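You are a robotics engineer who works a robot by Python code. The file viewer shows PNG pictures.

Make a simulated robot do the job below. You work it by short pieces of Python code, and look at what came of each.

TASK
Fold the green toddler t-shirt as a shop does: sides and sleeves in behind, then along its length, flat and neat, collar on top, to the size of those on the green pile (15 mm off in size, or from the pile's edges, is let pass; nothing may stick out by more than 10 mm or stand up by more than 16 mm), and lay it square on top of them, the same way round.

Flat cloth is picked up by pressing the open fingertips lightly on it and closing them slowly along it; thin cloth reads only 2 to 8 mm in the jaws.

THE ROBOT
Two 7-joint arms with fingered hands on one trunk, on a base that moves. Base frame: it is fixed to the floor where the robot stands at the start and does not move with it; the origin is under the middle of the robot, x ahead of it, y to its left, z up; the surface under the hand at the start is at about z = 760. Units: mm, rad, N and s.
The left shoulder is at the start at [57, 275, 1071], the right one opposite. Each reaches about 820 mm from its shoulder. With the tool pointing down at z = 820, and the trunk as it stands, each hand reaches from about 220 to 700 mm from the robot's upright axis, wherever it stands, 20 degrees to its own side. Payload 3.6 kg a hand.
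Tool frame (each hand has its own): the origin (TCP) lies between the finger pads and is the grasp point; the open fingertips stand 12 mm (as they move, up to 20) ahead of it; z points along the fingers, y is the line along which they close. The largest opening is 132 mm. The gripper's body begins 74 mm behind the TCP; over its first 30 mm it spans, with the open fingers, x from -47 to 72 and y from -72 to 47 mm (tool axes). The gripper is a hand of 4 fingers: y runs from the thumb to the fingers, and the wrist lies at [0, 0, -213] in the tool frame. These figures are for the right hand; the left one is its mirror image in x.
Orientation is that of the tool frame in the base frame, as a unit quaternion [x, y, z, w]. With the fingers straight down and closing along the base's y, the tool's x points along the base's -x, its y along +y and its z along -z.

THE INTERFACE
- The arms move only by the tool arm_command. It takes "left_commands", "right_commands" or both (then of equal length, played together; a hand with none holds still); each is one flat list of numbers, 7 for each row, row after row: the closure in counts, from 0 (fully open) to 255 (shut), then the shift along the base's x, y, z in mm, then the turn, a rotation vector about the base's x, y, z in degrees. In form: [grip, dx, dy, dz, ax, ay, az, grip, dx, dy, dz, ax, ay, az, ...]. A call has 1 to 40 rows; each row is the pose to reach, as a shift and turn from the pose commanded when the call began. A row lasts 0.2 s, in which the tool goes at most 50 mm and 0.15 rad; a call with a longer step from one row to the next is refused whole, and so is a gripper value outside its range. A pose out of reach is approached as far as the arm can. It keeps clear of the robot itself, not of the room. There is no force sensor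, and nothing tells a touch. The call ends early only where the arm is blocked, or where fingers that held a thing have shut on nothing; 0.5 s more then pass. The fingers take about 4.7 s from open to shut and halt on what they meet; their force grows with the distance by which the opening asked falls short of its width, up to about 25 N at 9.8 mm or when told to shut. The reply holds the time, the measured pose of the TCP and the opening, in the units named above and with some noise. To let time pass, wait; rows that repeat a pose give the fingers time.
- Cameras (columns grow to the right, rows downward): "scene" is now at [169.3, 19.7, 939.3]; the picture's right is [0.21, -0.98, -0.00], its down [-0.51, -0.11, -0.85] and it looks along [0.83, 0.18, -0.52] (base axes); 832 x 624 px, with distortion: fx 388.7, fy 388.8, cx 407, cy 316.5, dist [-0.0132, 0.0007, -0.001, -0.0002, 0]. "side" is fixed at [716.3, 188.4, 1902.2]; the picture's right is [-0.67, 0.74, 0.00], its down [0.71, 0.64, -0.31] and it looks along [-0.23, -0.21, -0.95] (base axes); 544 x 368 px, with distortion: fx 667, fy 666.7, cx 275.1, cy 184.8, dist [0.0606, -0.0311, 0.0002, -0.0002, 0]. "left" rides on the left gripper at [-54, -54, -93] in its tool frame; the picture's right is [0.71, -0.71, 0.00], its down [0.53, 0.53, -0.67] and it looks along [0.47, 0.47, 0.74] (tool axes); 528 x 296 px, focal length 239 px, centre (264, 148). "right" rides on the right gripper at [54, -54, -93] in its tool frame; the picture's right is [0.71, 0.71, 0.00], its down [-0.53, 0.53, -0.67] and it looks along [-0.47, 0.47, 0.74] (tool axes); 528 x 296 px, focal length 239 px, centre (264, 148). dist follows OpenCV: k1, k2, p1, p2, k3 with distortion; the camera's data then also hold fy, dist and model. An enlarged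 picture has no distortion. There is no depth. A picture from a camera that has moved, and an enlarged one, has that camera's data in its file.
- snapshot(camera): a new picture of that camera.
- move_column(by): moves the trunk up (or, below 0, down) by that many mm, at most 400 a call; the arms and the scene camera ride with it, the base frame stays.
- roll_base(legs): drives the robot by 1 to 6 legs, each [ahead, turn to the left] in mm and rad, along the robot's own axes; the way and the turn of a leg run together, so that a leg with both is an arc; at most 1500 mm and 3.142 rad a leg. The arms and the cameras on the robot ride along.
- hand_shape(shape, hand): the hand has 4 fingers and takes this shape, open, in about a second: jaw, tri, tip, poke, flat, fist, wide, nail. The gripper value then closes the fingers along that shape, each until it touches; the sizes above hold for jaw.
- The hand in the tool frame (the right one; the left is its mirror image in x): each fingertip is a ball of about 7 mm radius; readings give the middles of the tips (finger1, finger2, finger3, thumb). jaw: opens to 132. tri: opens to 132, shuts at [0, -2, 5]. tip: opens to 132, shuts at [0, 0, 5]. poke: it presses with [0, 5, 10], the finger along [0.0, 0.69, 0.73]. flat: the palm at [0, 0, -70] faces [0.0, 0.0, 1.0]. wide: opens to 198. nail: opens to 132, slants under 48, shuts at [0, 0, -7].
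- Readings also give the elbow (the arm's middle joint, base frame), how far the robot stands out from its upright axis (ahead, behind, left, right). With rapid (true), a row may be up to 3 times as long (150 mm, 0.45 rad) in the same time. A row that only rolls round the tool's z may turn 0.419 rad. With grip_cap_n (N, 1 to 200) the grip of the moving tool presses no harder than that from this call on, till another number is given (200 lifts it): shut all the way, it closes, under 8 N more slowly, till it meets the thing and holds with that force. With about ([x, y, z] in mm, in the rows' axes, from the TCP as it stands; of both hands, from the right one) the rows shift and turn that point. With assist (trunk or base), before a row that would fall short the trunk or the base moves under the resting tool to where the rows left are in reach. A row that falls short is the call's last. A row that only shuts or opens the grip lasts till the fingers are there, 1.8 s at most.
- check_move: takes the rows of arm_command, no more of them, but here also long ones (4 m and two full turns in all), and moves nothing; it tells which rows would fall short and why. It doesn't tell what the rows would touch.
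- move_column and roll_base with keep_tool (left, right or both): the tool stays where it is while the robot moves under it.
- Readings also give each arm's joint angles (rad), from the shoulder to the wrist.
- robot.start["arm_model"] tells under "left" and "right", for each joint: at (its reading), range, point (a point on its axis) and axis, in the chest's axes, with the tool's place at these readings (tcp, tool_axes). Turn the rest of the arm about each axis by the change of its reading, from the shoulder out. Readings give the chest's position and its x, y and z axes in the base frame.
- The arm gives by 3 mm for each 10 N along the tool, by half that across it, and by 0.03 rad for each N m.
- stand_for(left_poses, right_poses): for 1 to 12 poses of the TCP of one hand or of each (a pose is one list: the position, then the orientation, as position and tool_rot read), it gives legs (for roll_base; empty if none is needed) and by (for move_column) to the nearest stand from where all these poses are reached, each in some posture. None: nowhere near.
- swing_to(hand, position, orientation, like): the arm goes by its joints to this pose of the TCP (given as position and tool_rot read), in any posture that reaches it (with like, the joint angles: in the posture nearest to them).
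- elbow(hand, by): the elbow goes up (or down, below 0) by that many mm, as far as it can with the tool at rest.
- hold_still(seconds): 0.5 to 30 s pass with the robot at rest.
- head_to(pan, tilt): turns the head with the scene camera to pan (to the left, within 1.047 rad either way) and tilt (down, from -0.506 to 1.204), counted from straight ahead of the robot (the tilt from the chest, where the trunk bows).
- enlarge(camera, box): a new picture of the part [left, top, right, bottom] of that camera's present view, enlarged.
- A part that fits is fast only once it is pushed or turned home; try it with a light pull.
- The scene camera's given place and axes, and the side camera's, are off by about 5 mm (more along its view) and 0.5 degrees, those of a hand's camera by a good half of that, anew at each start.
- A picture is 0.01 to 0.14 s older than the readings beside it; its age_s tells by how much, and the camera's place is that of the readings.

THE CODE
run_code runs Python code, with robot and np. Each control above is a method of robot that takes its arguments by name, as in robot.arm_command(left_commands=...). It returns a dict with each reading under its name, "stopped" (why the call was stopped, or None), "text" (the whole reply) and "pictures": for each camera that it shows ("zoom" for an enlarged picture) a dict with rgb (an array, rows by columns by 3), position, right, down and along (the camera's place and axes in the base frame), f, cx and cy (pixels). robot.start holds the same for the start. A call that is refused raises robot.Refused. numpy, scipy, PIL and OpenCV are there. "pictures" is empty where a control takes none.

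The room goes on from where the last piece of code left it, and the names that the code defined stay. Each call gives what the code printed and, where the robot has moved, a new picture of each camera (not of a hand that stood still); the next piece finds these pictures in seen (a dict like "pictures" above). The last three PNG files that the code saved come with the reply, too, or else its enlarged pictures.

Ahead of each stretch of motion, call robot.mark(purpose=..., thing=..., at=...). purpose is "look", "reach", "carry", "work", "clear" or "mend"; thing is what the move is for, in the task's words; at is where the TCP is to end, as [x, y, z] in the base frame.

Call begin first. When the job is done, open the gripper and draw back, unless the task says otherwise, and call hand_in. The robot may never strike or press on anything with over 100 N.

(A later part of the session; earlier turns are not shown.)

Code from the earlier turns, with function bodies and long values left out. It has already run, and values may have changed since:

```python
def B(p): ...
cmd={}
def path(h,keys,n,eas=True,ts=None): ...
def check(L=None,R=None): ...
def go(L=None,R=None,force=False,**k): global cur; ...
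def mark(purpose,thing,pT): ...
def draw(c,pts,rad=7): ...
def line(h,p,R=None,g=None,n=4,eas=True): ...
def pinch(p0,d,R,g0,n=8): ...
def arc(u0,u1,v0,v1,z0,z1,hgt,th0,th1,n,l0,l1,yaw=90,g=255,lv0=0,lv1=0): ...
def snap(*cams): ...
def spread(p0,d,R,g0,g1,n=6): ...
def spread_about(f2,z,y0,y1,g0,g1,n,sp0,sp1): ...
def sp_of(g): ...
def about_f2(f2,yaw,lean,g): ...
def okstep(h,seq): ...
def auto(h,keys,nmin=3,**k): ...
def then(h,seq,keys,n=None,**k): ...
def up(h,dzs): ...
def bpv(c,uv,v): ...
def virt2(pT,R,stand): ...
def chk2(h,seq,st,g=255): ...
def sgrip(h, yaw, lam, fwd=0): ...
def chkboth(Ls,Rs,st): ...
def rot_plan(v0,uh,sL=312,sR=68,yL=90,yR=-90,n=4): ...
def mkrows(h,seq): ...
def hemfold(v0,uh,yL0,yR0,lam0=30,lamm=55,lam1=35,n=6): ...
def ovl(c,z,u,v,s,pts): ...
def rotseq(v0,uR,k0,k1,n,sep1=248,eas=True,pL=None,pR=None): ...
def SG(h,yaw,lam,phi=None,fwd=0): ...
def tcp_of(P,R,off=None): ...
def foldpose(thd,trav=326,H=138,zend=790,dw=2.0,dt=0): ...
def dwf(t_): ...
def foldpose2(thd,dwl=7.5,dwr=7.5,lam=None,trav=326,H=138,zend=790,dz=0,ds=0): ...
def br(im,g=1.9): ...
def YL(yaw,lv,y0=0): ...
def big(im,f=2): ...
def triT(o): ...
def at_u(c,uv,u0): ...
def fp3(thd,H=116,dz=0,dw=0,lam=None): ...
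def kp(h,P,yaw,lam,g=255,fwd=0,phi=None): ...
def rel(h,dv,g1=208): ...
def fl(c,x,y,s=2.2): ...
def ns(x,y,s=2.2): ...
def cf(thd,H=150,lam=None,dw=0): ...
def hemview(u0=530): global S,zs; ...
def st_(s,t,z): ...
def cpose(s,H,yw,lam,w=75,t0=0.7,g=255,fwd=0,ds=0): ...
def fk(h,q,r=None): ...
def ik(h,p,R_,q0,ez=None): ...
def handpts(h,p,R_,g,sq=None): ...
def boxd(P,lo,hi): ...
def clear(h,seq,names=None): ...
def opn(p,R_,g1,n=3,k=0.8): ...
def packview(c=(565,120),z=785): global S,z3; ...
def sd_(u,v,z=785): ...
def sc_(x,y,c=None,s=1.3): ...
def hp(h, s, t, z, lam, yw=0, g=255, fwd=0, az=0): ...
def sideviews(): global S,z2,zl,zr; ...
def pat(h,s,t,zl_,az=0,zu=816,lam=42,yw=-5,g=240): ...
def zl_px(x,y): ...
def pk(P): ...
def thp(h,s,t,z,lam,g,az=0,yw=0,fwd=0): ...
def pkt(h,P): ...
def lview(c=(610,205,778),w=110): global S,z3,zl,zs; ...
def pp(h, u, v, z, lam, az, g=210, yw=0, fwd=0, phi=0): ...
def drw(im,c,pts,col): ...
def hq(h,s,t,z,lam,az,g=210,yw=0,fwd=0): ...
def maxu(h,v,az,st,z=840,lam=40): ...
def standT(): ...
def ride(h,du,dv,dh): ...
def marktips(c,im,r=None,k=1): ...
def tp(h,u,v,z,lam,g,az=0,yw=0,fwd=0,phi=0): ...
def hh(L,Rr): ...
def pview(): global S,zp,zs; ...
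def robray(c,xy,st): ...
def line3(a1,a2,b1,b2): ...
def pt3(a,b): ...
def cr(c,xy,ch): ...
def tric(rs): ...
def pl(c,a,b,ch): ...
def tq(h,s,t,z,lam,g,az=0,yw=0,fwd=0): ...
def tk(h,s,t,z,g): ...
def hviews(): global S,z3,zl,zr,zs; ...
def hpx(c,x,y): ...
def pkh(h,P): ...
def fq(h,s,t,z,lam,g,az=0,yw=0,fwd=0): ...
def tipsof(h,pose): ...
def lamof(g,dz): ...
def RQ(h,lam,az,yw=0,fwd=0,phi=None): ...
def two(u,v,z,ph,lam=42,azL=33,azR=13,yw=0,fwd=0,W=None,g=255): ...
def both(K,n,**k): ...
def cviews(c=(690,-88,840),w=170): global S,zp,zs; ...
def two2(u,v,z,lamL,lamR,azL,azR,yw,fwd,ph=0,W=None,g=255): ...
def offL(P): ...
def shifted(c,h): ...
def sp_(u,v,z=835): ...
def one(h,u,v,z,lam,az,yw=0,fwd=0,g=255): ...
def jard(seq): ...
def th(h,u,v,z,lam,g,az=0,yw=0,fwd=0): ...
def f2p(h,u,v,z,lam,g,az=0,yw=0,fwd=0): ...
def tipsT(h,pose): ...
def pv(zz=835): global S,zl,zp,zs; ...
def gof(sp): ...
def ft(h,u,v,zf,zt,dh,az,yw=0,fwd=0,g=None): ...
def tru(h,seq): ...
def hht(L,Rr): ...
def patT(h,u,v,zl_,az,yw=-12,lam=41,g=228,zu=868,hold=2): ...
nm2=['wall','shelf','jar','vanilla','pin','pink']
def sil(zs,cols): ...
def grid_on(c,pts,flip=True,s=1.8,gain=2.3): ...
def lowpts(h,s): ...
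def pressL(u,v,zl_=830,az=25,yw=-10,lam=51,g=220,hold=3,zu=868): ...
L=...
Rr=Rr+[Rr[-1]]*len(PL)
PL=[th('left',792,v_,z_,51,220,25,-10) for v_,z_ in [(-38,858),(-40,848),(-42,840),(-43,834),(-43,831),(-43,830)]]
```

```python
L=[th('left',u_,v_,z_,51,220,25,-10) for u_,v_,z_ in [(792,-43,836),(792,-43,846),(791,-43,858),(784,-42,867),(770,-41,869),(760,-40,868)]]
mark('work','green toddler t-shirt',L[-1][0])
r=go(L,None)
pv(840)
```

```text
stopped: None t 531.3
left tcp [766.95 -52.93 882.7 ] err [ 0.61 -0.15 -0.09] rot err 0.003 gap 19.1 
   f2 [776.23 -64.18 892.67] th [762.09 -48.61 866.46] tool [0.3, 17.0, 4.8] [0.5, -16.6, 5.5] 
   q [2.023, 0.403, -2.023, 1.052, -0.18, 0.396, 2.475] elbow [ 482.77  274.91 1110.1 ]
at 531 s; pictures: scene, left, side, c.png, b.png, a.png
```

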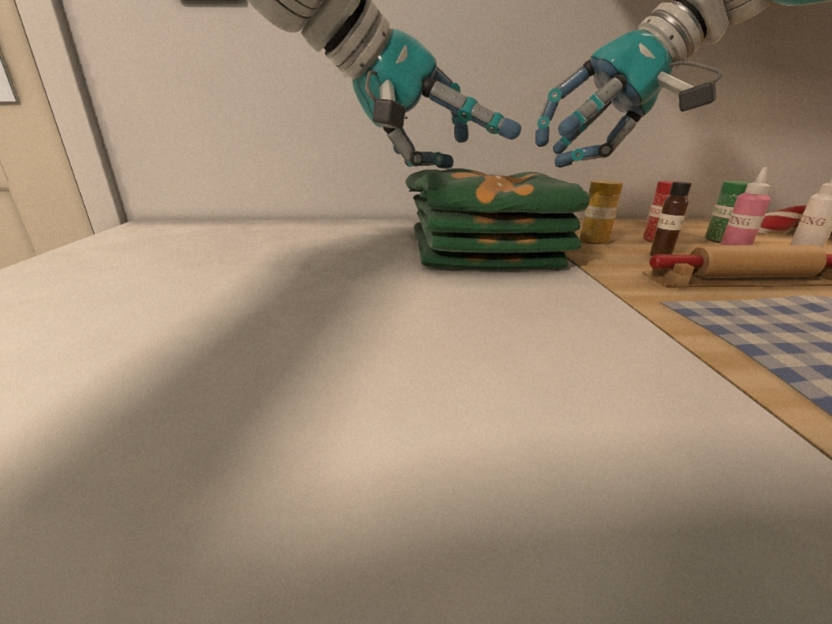

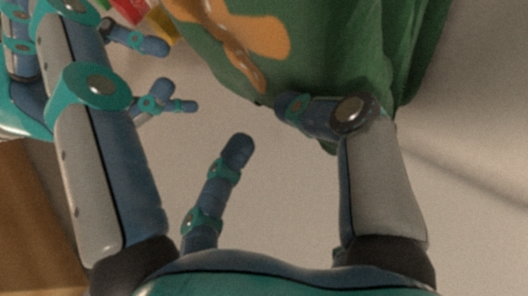

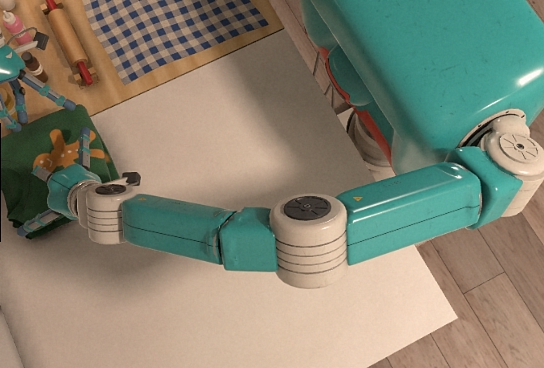

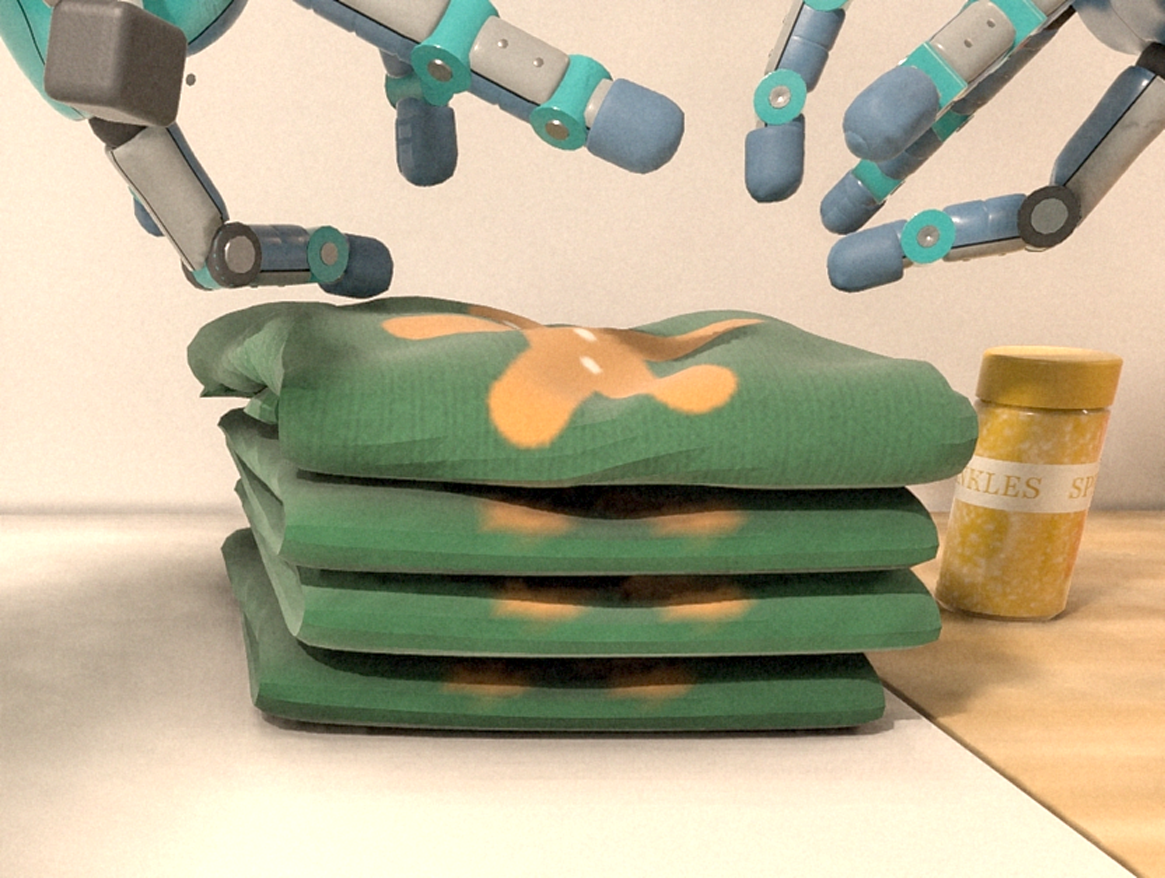

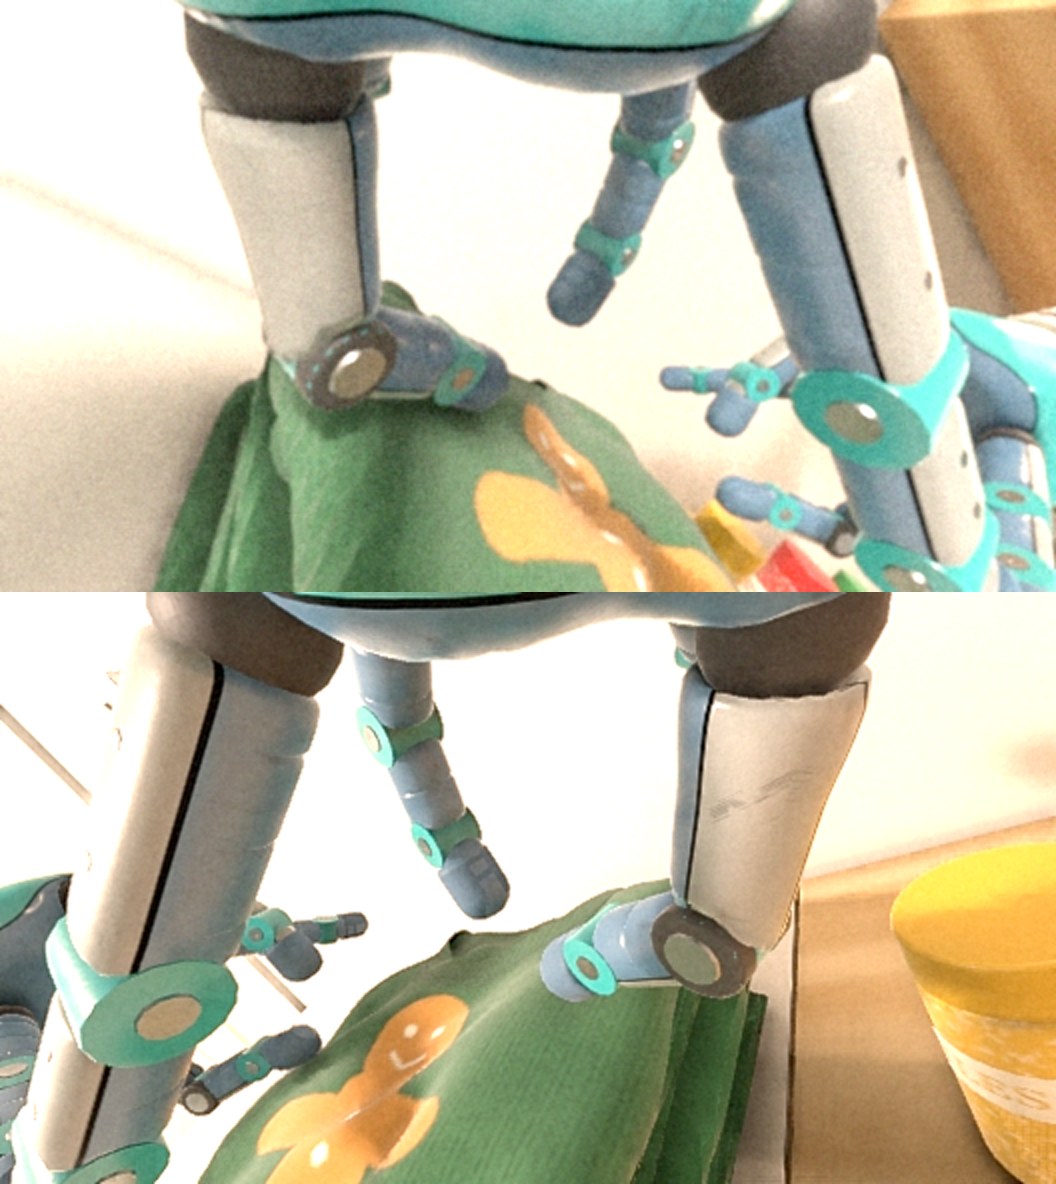

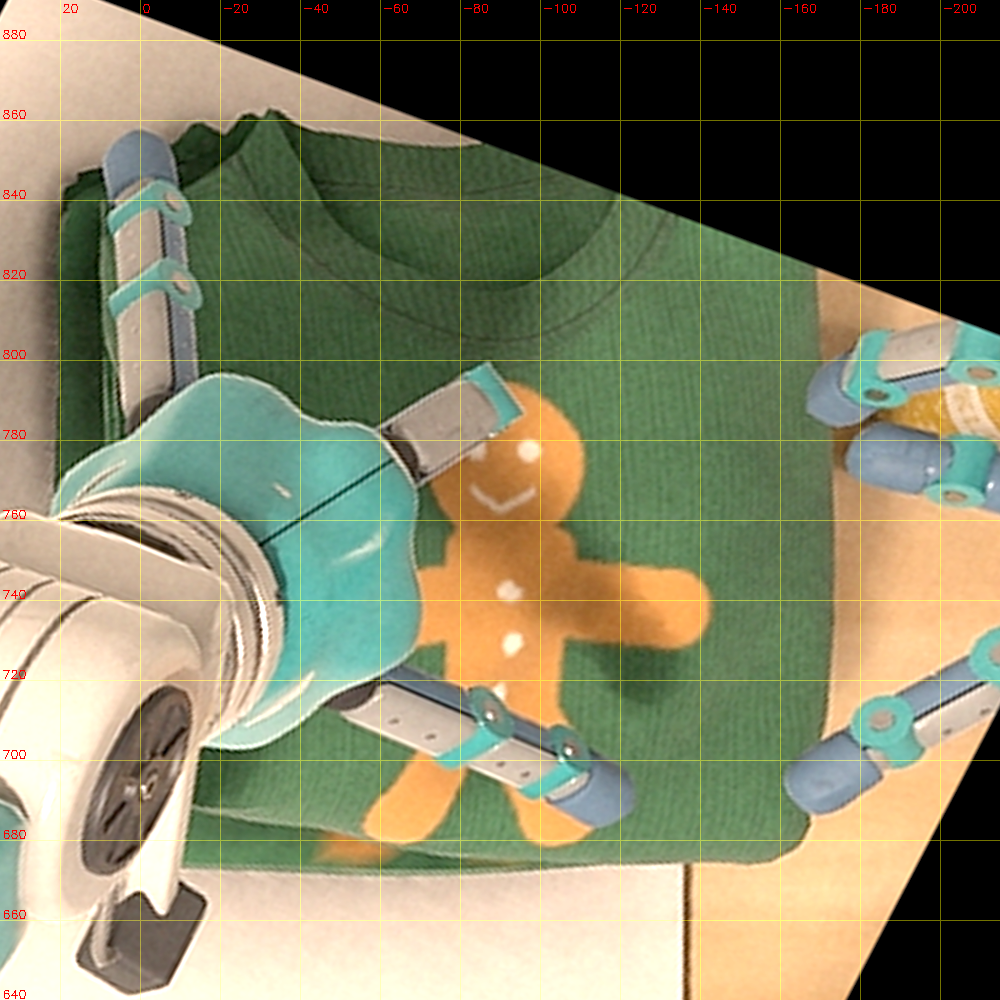

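```python
L=[th('left',u_,v_,z_,51,220,az,yw) for u_,v_,z_,az,yw in [(762,-48,868,24,-8),(765,-58,866,23,-6),(766,-62,858,22,-5),(766,-63,848,22,-5),(766,-64,840,22,-5),(766,-64,834,22,-5),(766,-64,831,22,-5),(766,-64,831,22,-5)]]
Rh=[cmd['right']]*len(L)
print(hht(L,Rh),tipsT('left',L[-1]),check(L,None))
mark('work','green toddler t-shirt',L[-1][0])
if hht(L,Rh)>12:
    r=go(L,None)
    pv(840)
```

```text
21.497463070267116 [[776.0, -80.0, 855.0], [766.0, -64.0, 831.0], [852.0, -20.0, 845.0], [682.0, -105.0, 857.0]] every row is in reach
stopped: None t 533.3
left tcp [771.1  -76.66 851.  ] err [0.13 1.   5.08] rot err 0.008 gap 17.2 
   f2 [778.5  -89.19 861.01] th [768.93 -72.93 839.5 ] tool [0.3, 17.0, 4.8] [0.5, -11.6, 4.0] 
   q [1.92, 0.288, -1.965, 0.86, -0.218, 0.48, 2.332] elbow [ 489.07  249.1  1069.  ]
at 533 s; pictures: scene, left, side, c.png, b.png, a.png
```

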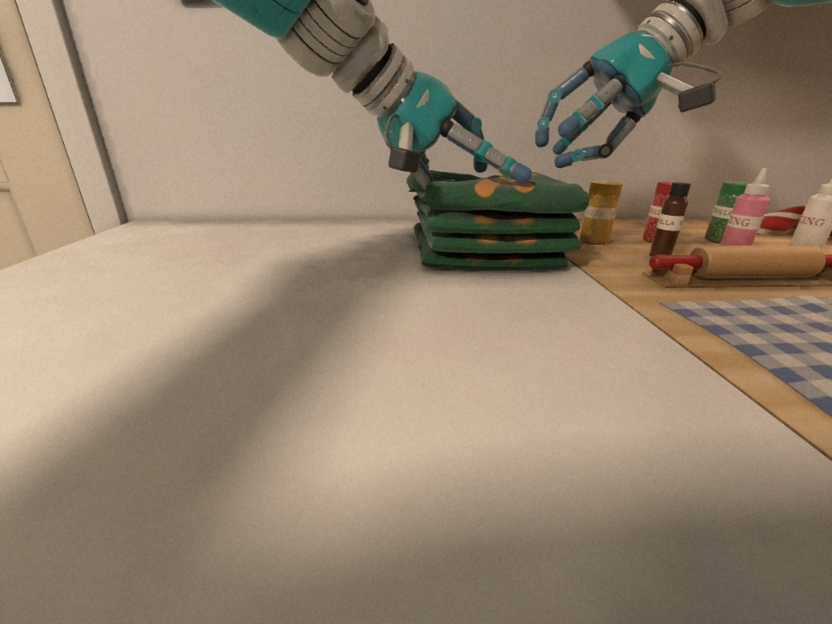

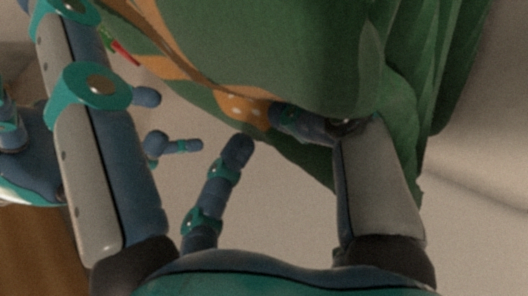

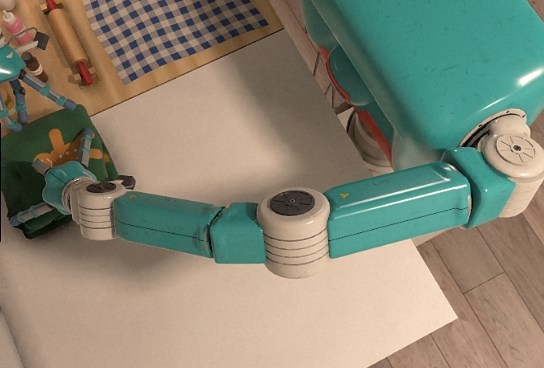

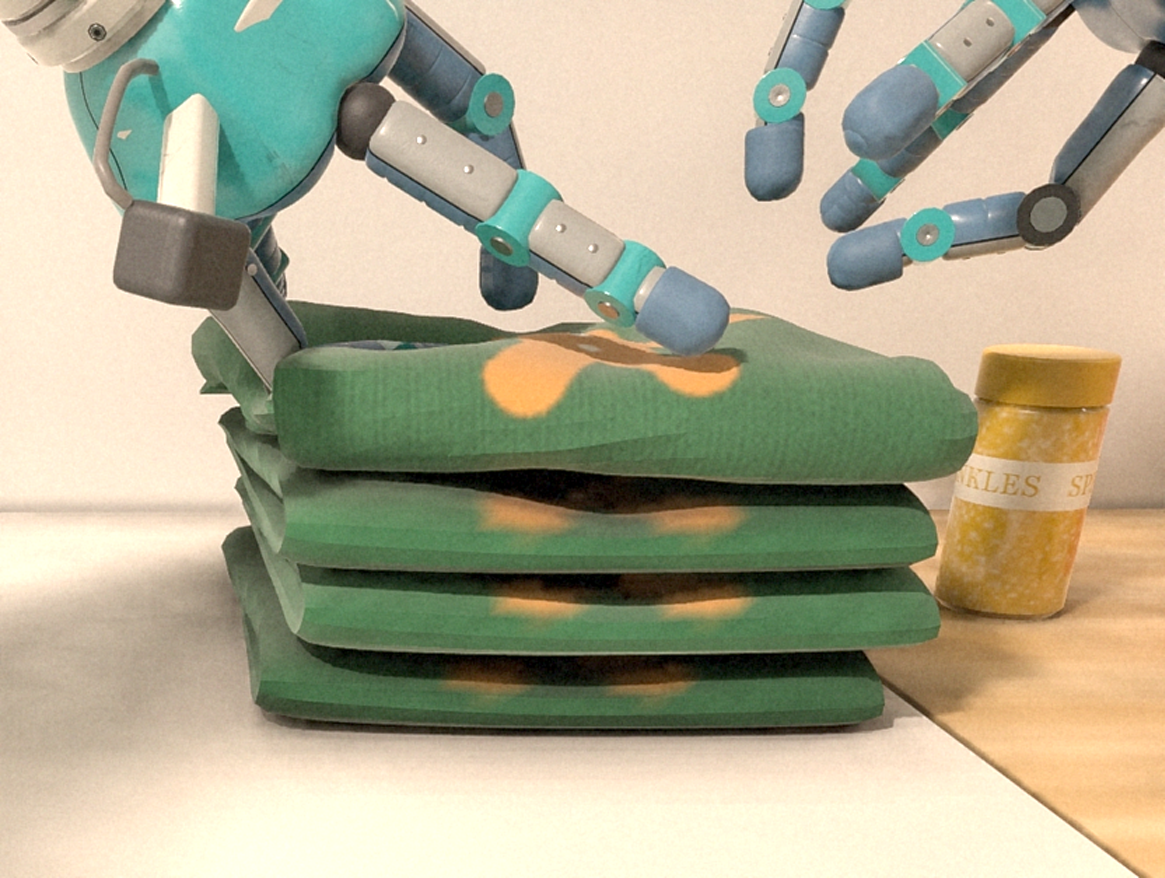

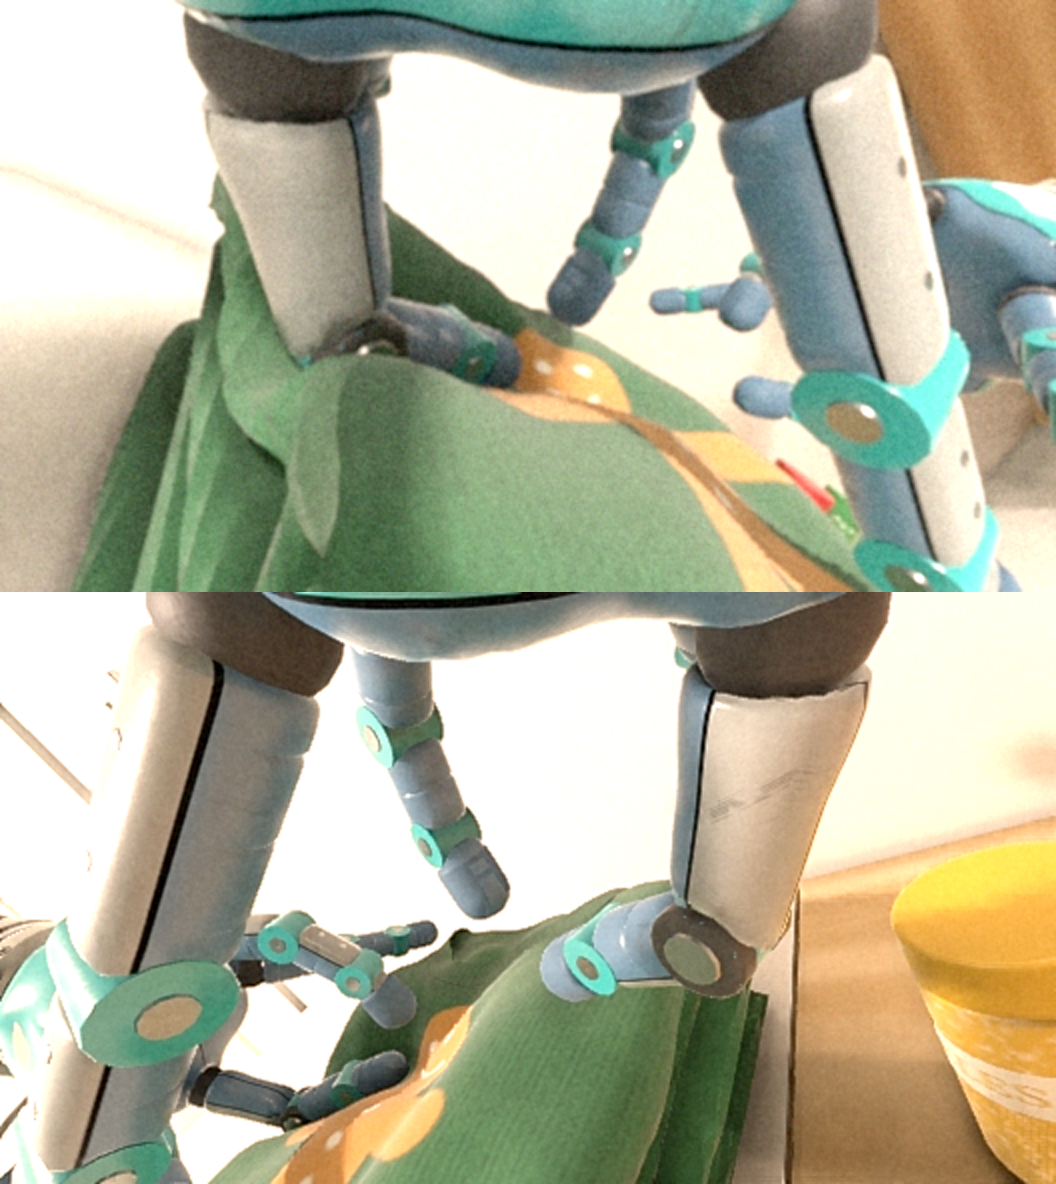

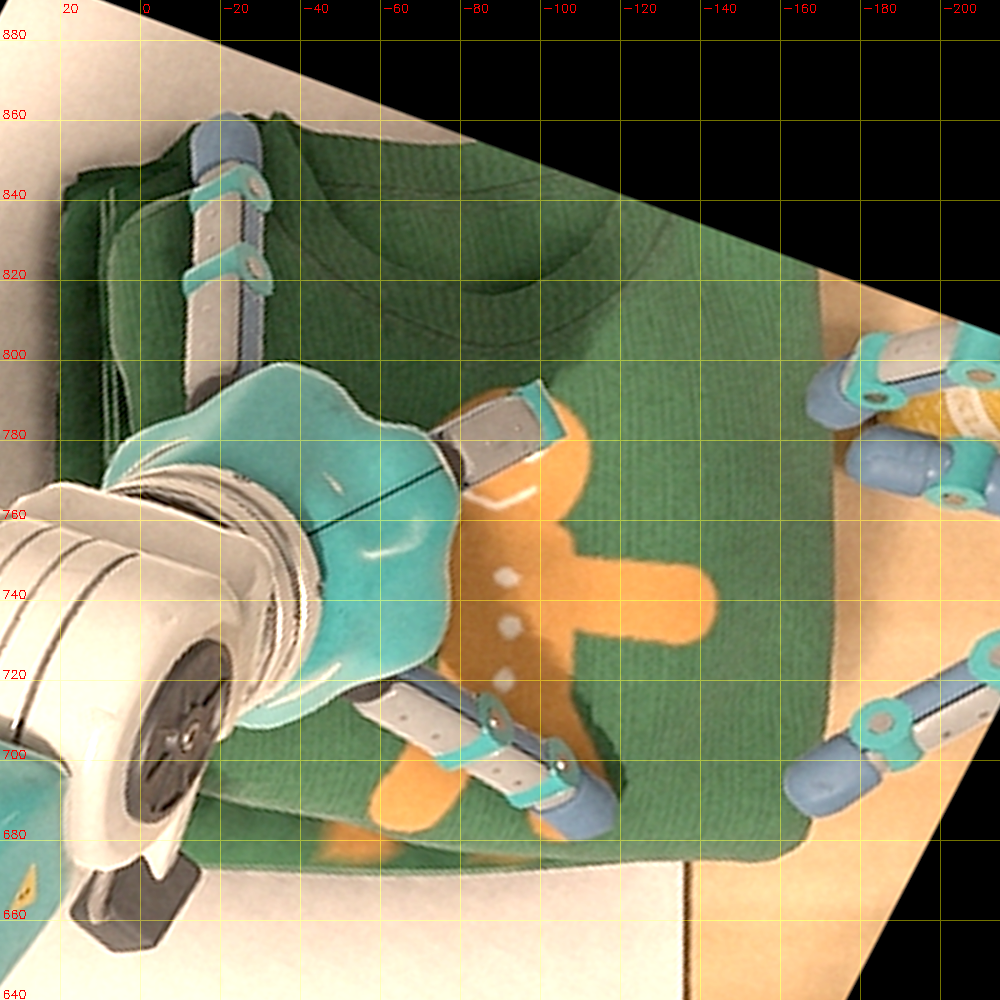

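```python
L=[th('left',u_,v_,z_,51,220,az,yw) for u_,v_,z_,az,yw in [(766,-64,837,22,-5),(766,-64,847,22,-5),(765,-63,859,22,-5),(757,-58,868,20,-5),(742,-50,870,17,-4),(728,-45,869,14,-3),(720,-44,867,12,-2)]]
Rh=[cmd['right']]*len(L)
print(hht(L,Rh),tipsT('left',L[-1]),check(L,None))
mark('work','green toddler t-shirt',L[-1][0])
if hht(L,Rh)>12:
    r=go(L,None)
    pv(840)
```

```text
21.889545786337614 [[725.0, -62.0, 891.0], [720.0, -44.0, 867.0], [812.0, -19.0, 884.0], [629.0, -68.0, 890.0]] every row is in reach
stopped: None t 535.1
left tcp [723.82 -57.93 882.3 ] err [0.48 0.47 0.34] rot err 0.004 gap 19.1 
   f2 [728.07 -71.77 892.43] th [722.18 -51.85 867.3 ] tool [0.3, 17.0, 4.8] [0.4, -15.6, 4.6] 
   q [1.963, 0.471, -1.881, 1.126, -0.25, 0.529, 2.175] elbow [ 487.32  297.57 1100.8 ]
at 535 s; pictures: scene, left, side, c.png, b.png, a.png
```

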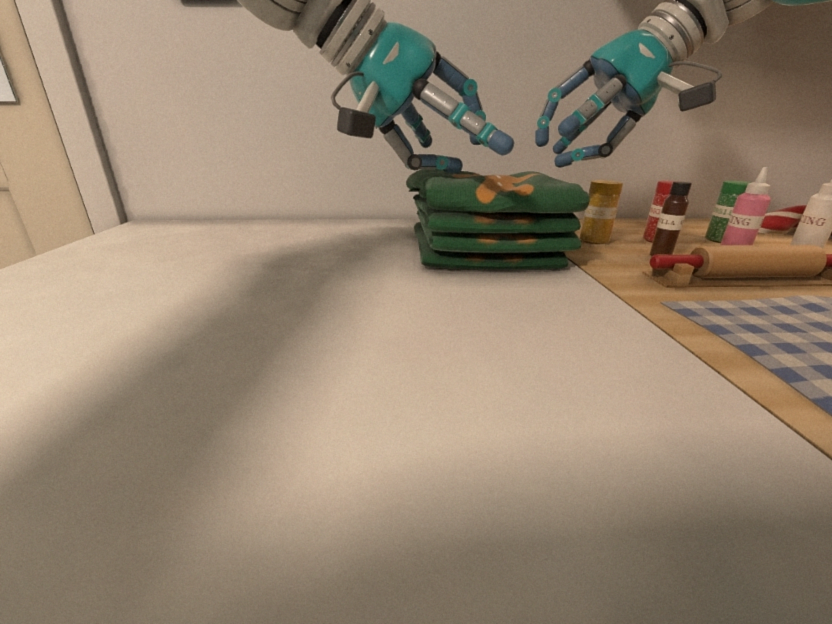

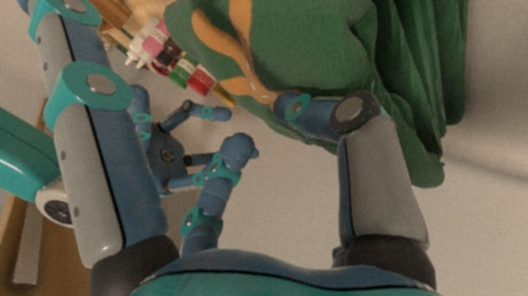

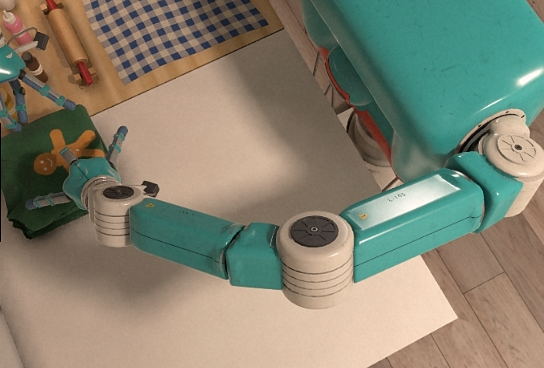

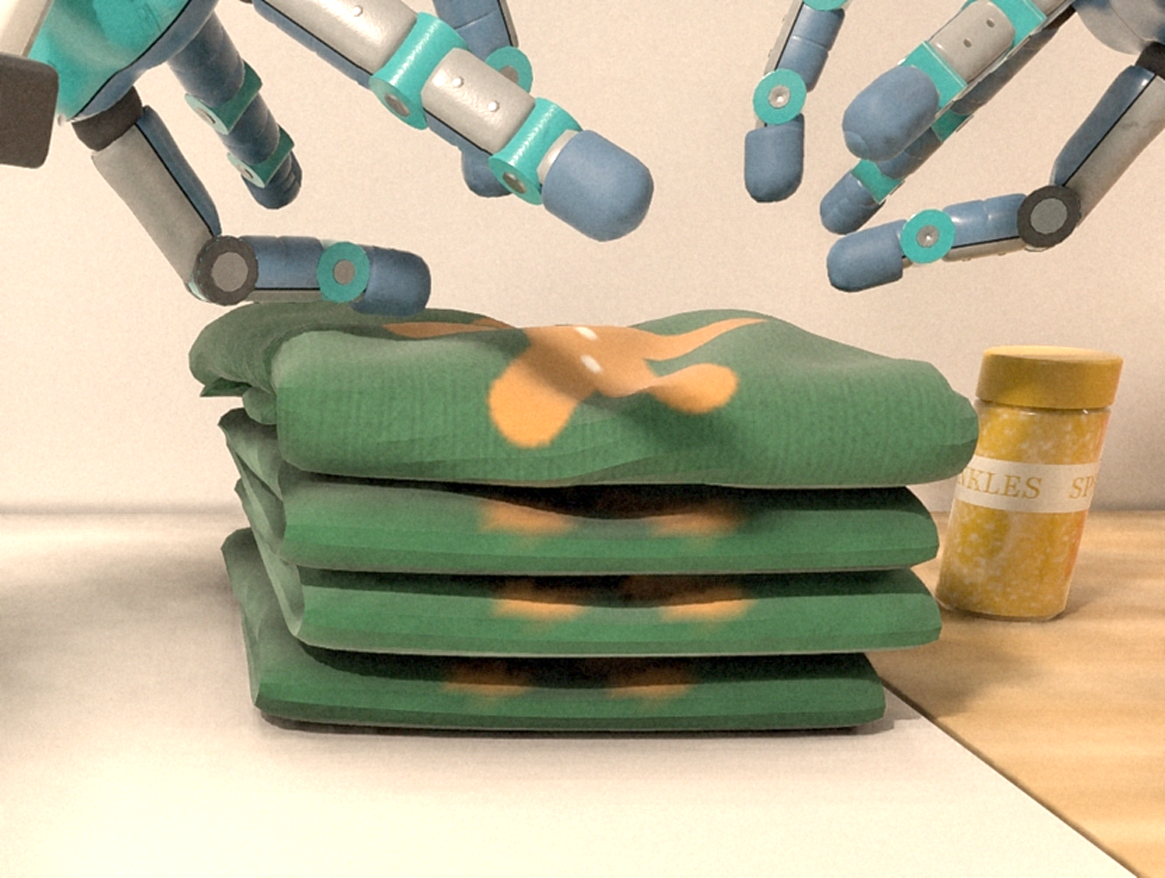

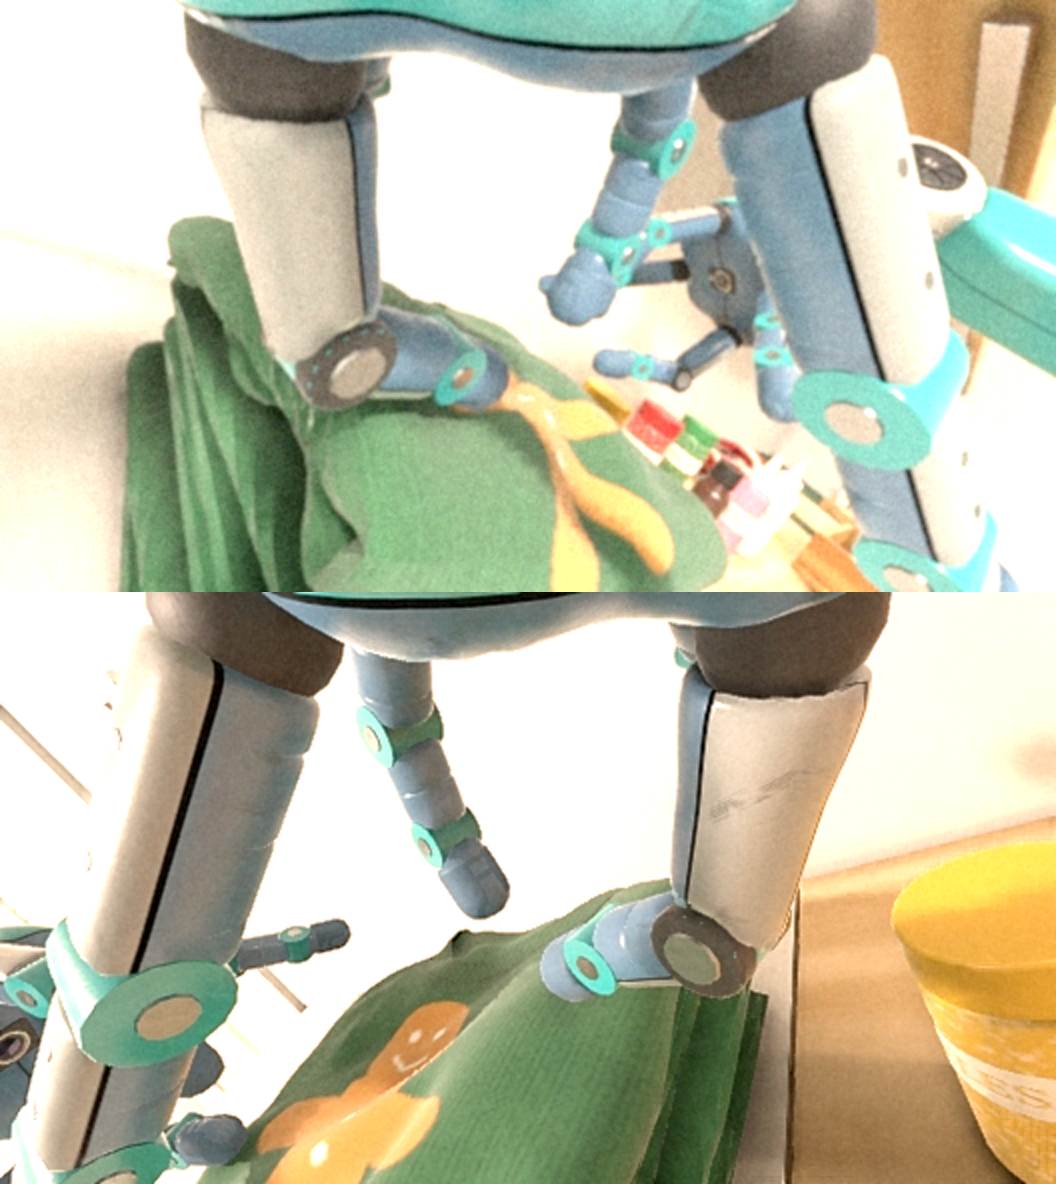

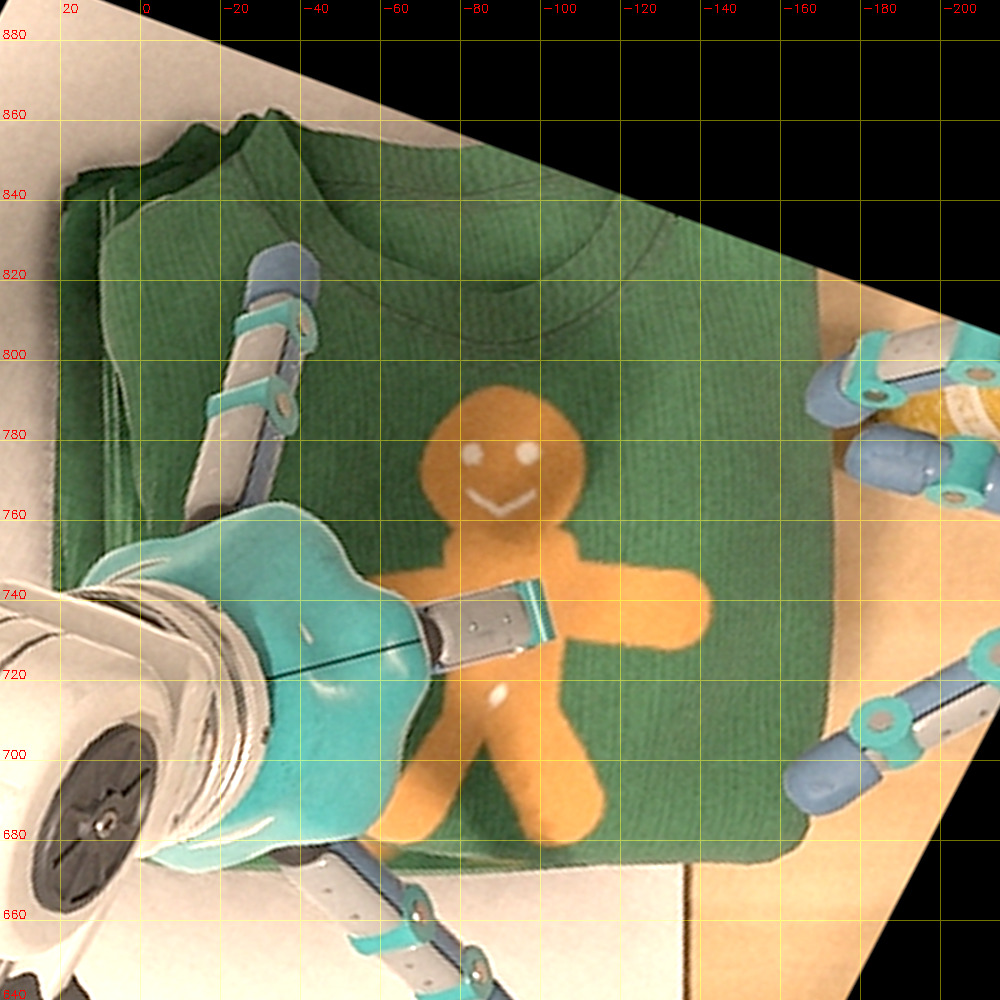

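```python
L=[th('left',u_,v_,z_,51,220,az,yw) for u_,v_,z_,az,yw in [(719,-47,867,11,0),(717,-52,866,10,3),(716,-55,865,9,5),(715,-55,863,8,6),(714,-55,857,8,6),(712,-55,848,8,6),(710,-55,840,8,6),(709,-55,834,8,6),(709,-55,831,8,6),(709,-55,831,8,6)]]
for lamR,azR in [(46,12),(48,10),(50,8)]:
    Rr=path('right',[th('right',768,-140,868,(42+lamR)/2,220,azR,-8),th('right',762,-118,864,lamR,220,azR,-6)],4)+[th('right',762,-117,z_,lamR,220,azR,-6) for z_ in (856,847,840,835,832,832)]
    print(lamR,[round(hht([a],[b])) for a,b in zip(L,Rr)],clear('right',Rr,nm2),jard(Rr),check(L,Rr)[:80],okstep('right',Rr),tipsT('right',Rr[-1]))
print(tipsT('left',L[-1]))
```

```text
46 [59, 45, 36, 31, 30, 28, 26, 26, 26, 26] {'shelf': (28.5, 0), 'jar': (26.3, 0)} (34.2, 27) every row is in reach True [[769.0, -97.0, 854.0], [762.0, -117.0, 832.0], [672.0, -92.0, 859.0], [855.0, -140.0, 845.0]]
48 [61, 48, 39, 34, 33, 31, 30, 29, 29, 29] {'shelf': (29.2, 0), 'jar': (25.7, 0)} (33.5, 27) every row is in reach True [[768.0, -97.0, 854.0], [762.0, -117.0, 832.0], [671.0, -96.0, 859.0], [856.0, -137.0, 845.0]]
50 [62, 51, 42, 37, 36, 34, 33, 32, 32, 32] {'shelf': (29.8, 0), 'jar': (25.1, 0)} (32.8, 27) every row is in reach True [[767.0, -98.0, 855.0], [762.0, -117.0, 832.0], [670.0, -100.0, 860.0], [857.0, -134.0, 844.0]]
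[[709.0, -74.0, 855.0], [709.0, -55.0, 831.0], [802.0, -45.0, 859.0], [613.0, -64.0, 843.0]]
at 535 s; pictures: scene, side
```

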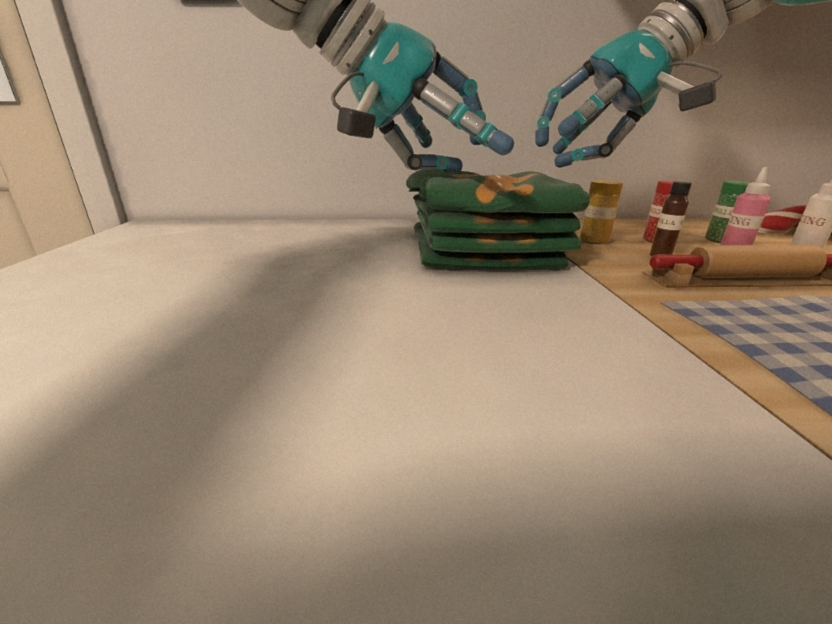

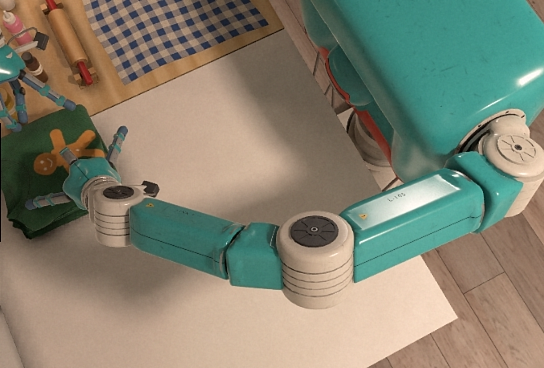

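```python
lamR,azR=48,10
Rr=path('right',[th('right',768,-140,868,45,220,azR,-8),th('right',762,-118,864,lamR,220,azR,-6)],4)+[th('right',762,-117,z_,lamR,220,azR,-6) for z_ in (856,847,840,835,832,832)]
L+= [th('left',709,-55,z_,51,220,8,6) for z_ in (831,837,848,860)]+[th('left',709,-48,869,51,220,9,4)]
Rr+=[th('right',762,-117,z_,lamR,220,azR,-6) for z_ in (832,838,848,859)]+[th('right',762,-124,868,lamR,220,azR,-6)]
print(hht(L,Rr),clear('right',Rr,nm2))
mark('work','green toddler t-shirt',L[9][0])
r=go(L,Rr)
pv(840)
```

```text
28.83138117211699 {'shelf': (29.2, 0), 'jar': (25.7, 0)}
stopped: None t 538.6
left tcp [710.71 -62.54 883.4 ] err [ 0.22  0.22 -0.54] rot err 0.003 gap 18.3 
   f2 [712.49 -76.87 893.58] th [710.69 -56.44 867.08] tool [0.3, 17.0, 4.8] [0.0, -16.5, 5.6] 
   q [1.95, 0.482, -1.843, 1.152, -0.286, 0.55, 2.059] elbow [ 487.56  302.14 1099.1 ]
right tcp [ 765.67 -119.25  882.4 ] err [ 0.35  0.85 -0.19] rot err 0.004 gap 17.2 
   f2 [ 768.33 -105.57  889.82] th [ 763.36 -125.74  866.63] tool [1.0, 14.8, 5.4] [-0.4, -16.3, 5.5] 
   q [1.487, 0.864, -1.145, 1.042, 2.239, -1.145, -0.96] elbow [ 473.37 -386.2  1013.  ]
at 539 s; pictures: scene, right, left, side, c.png, b.png, a.png
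```

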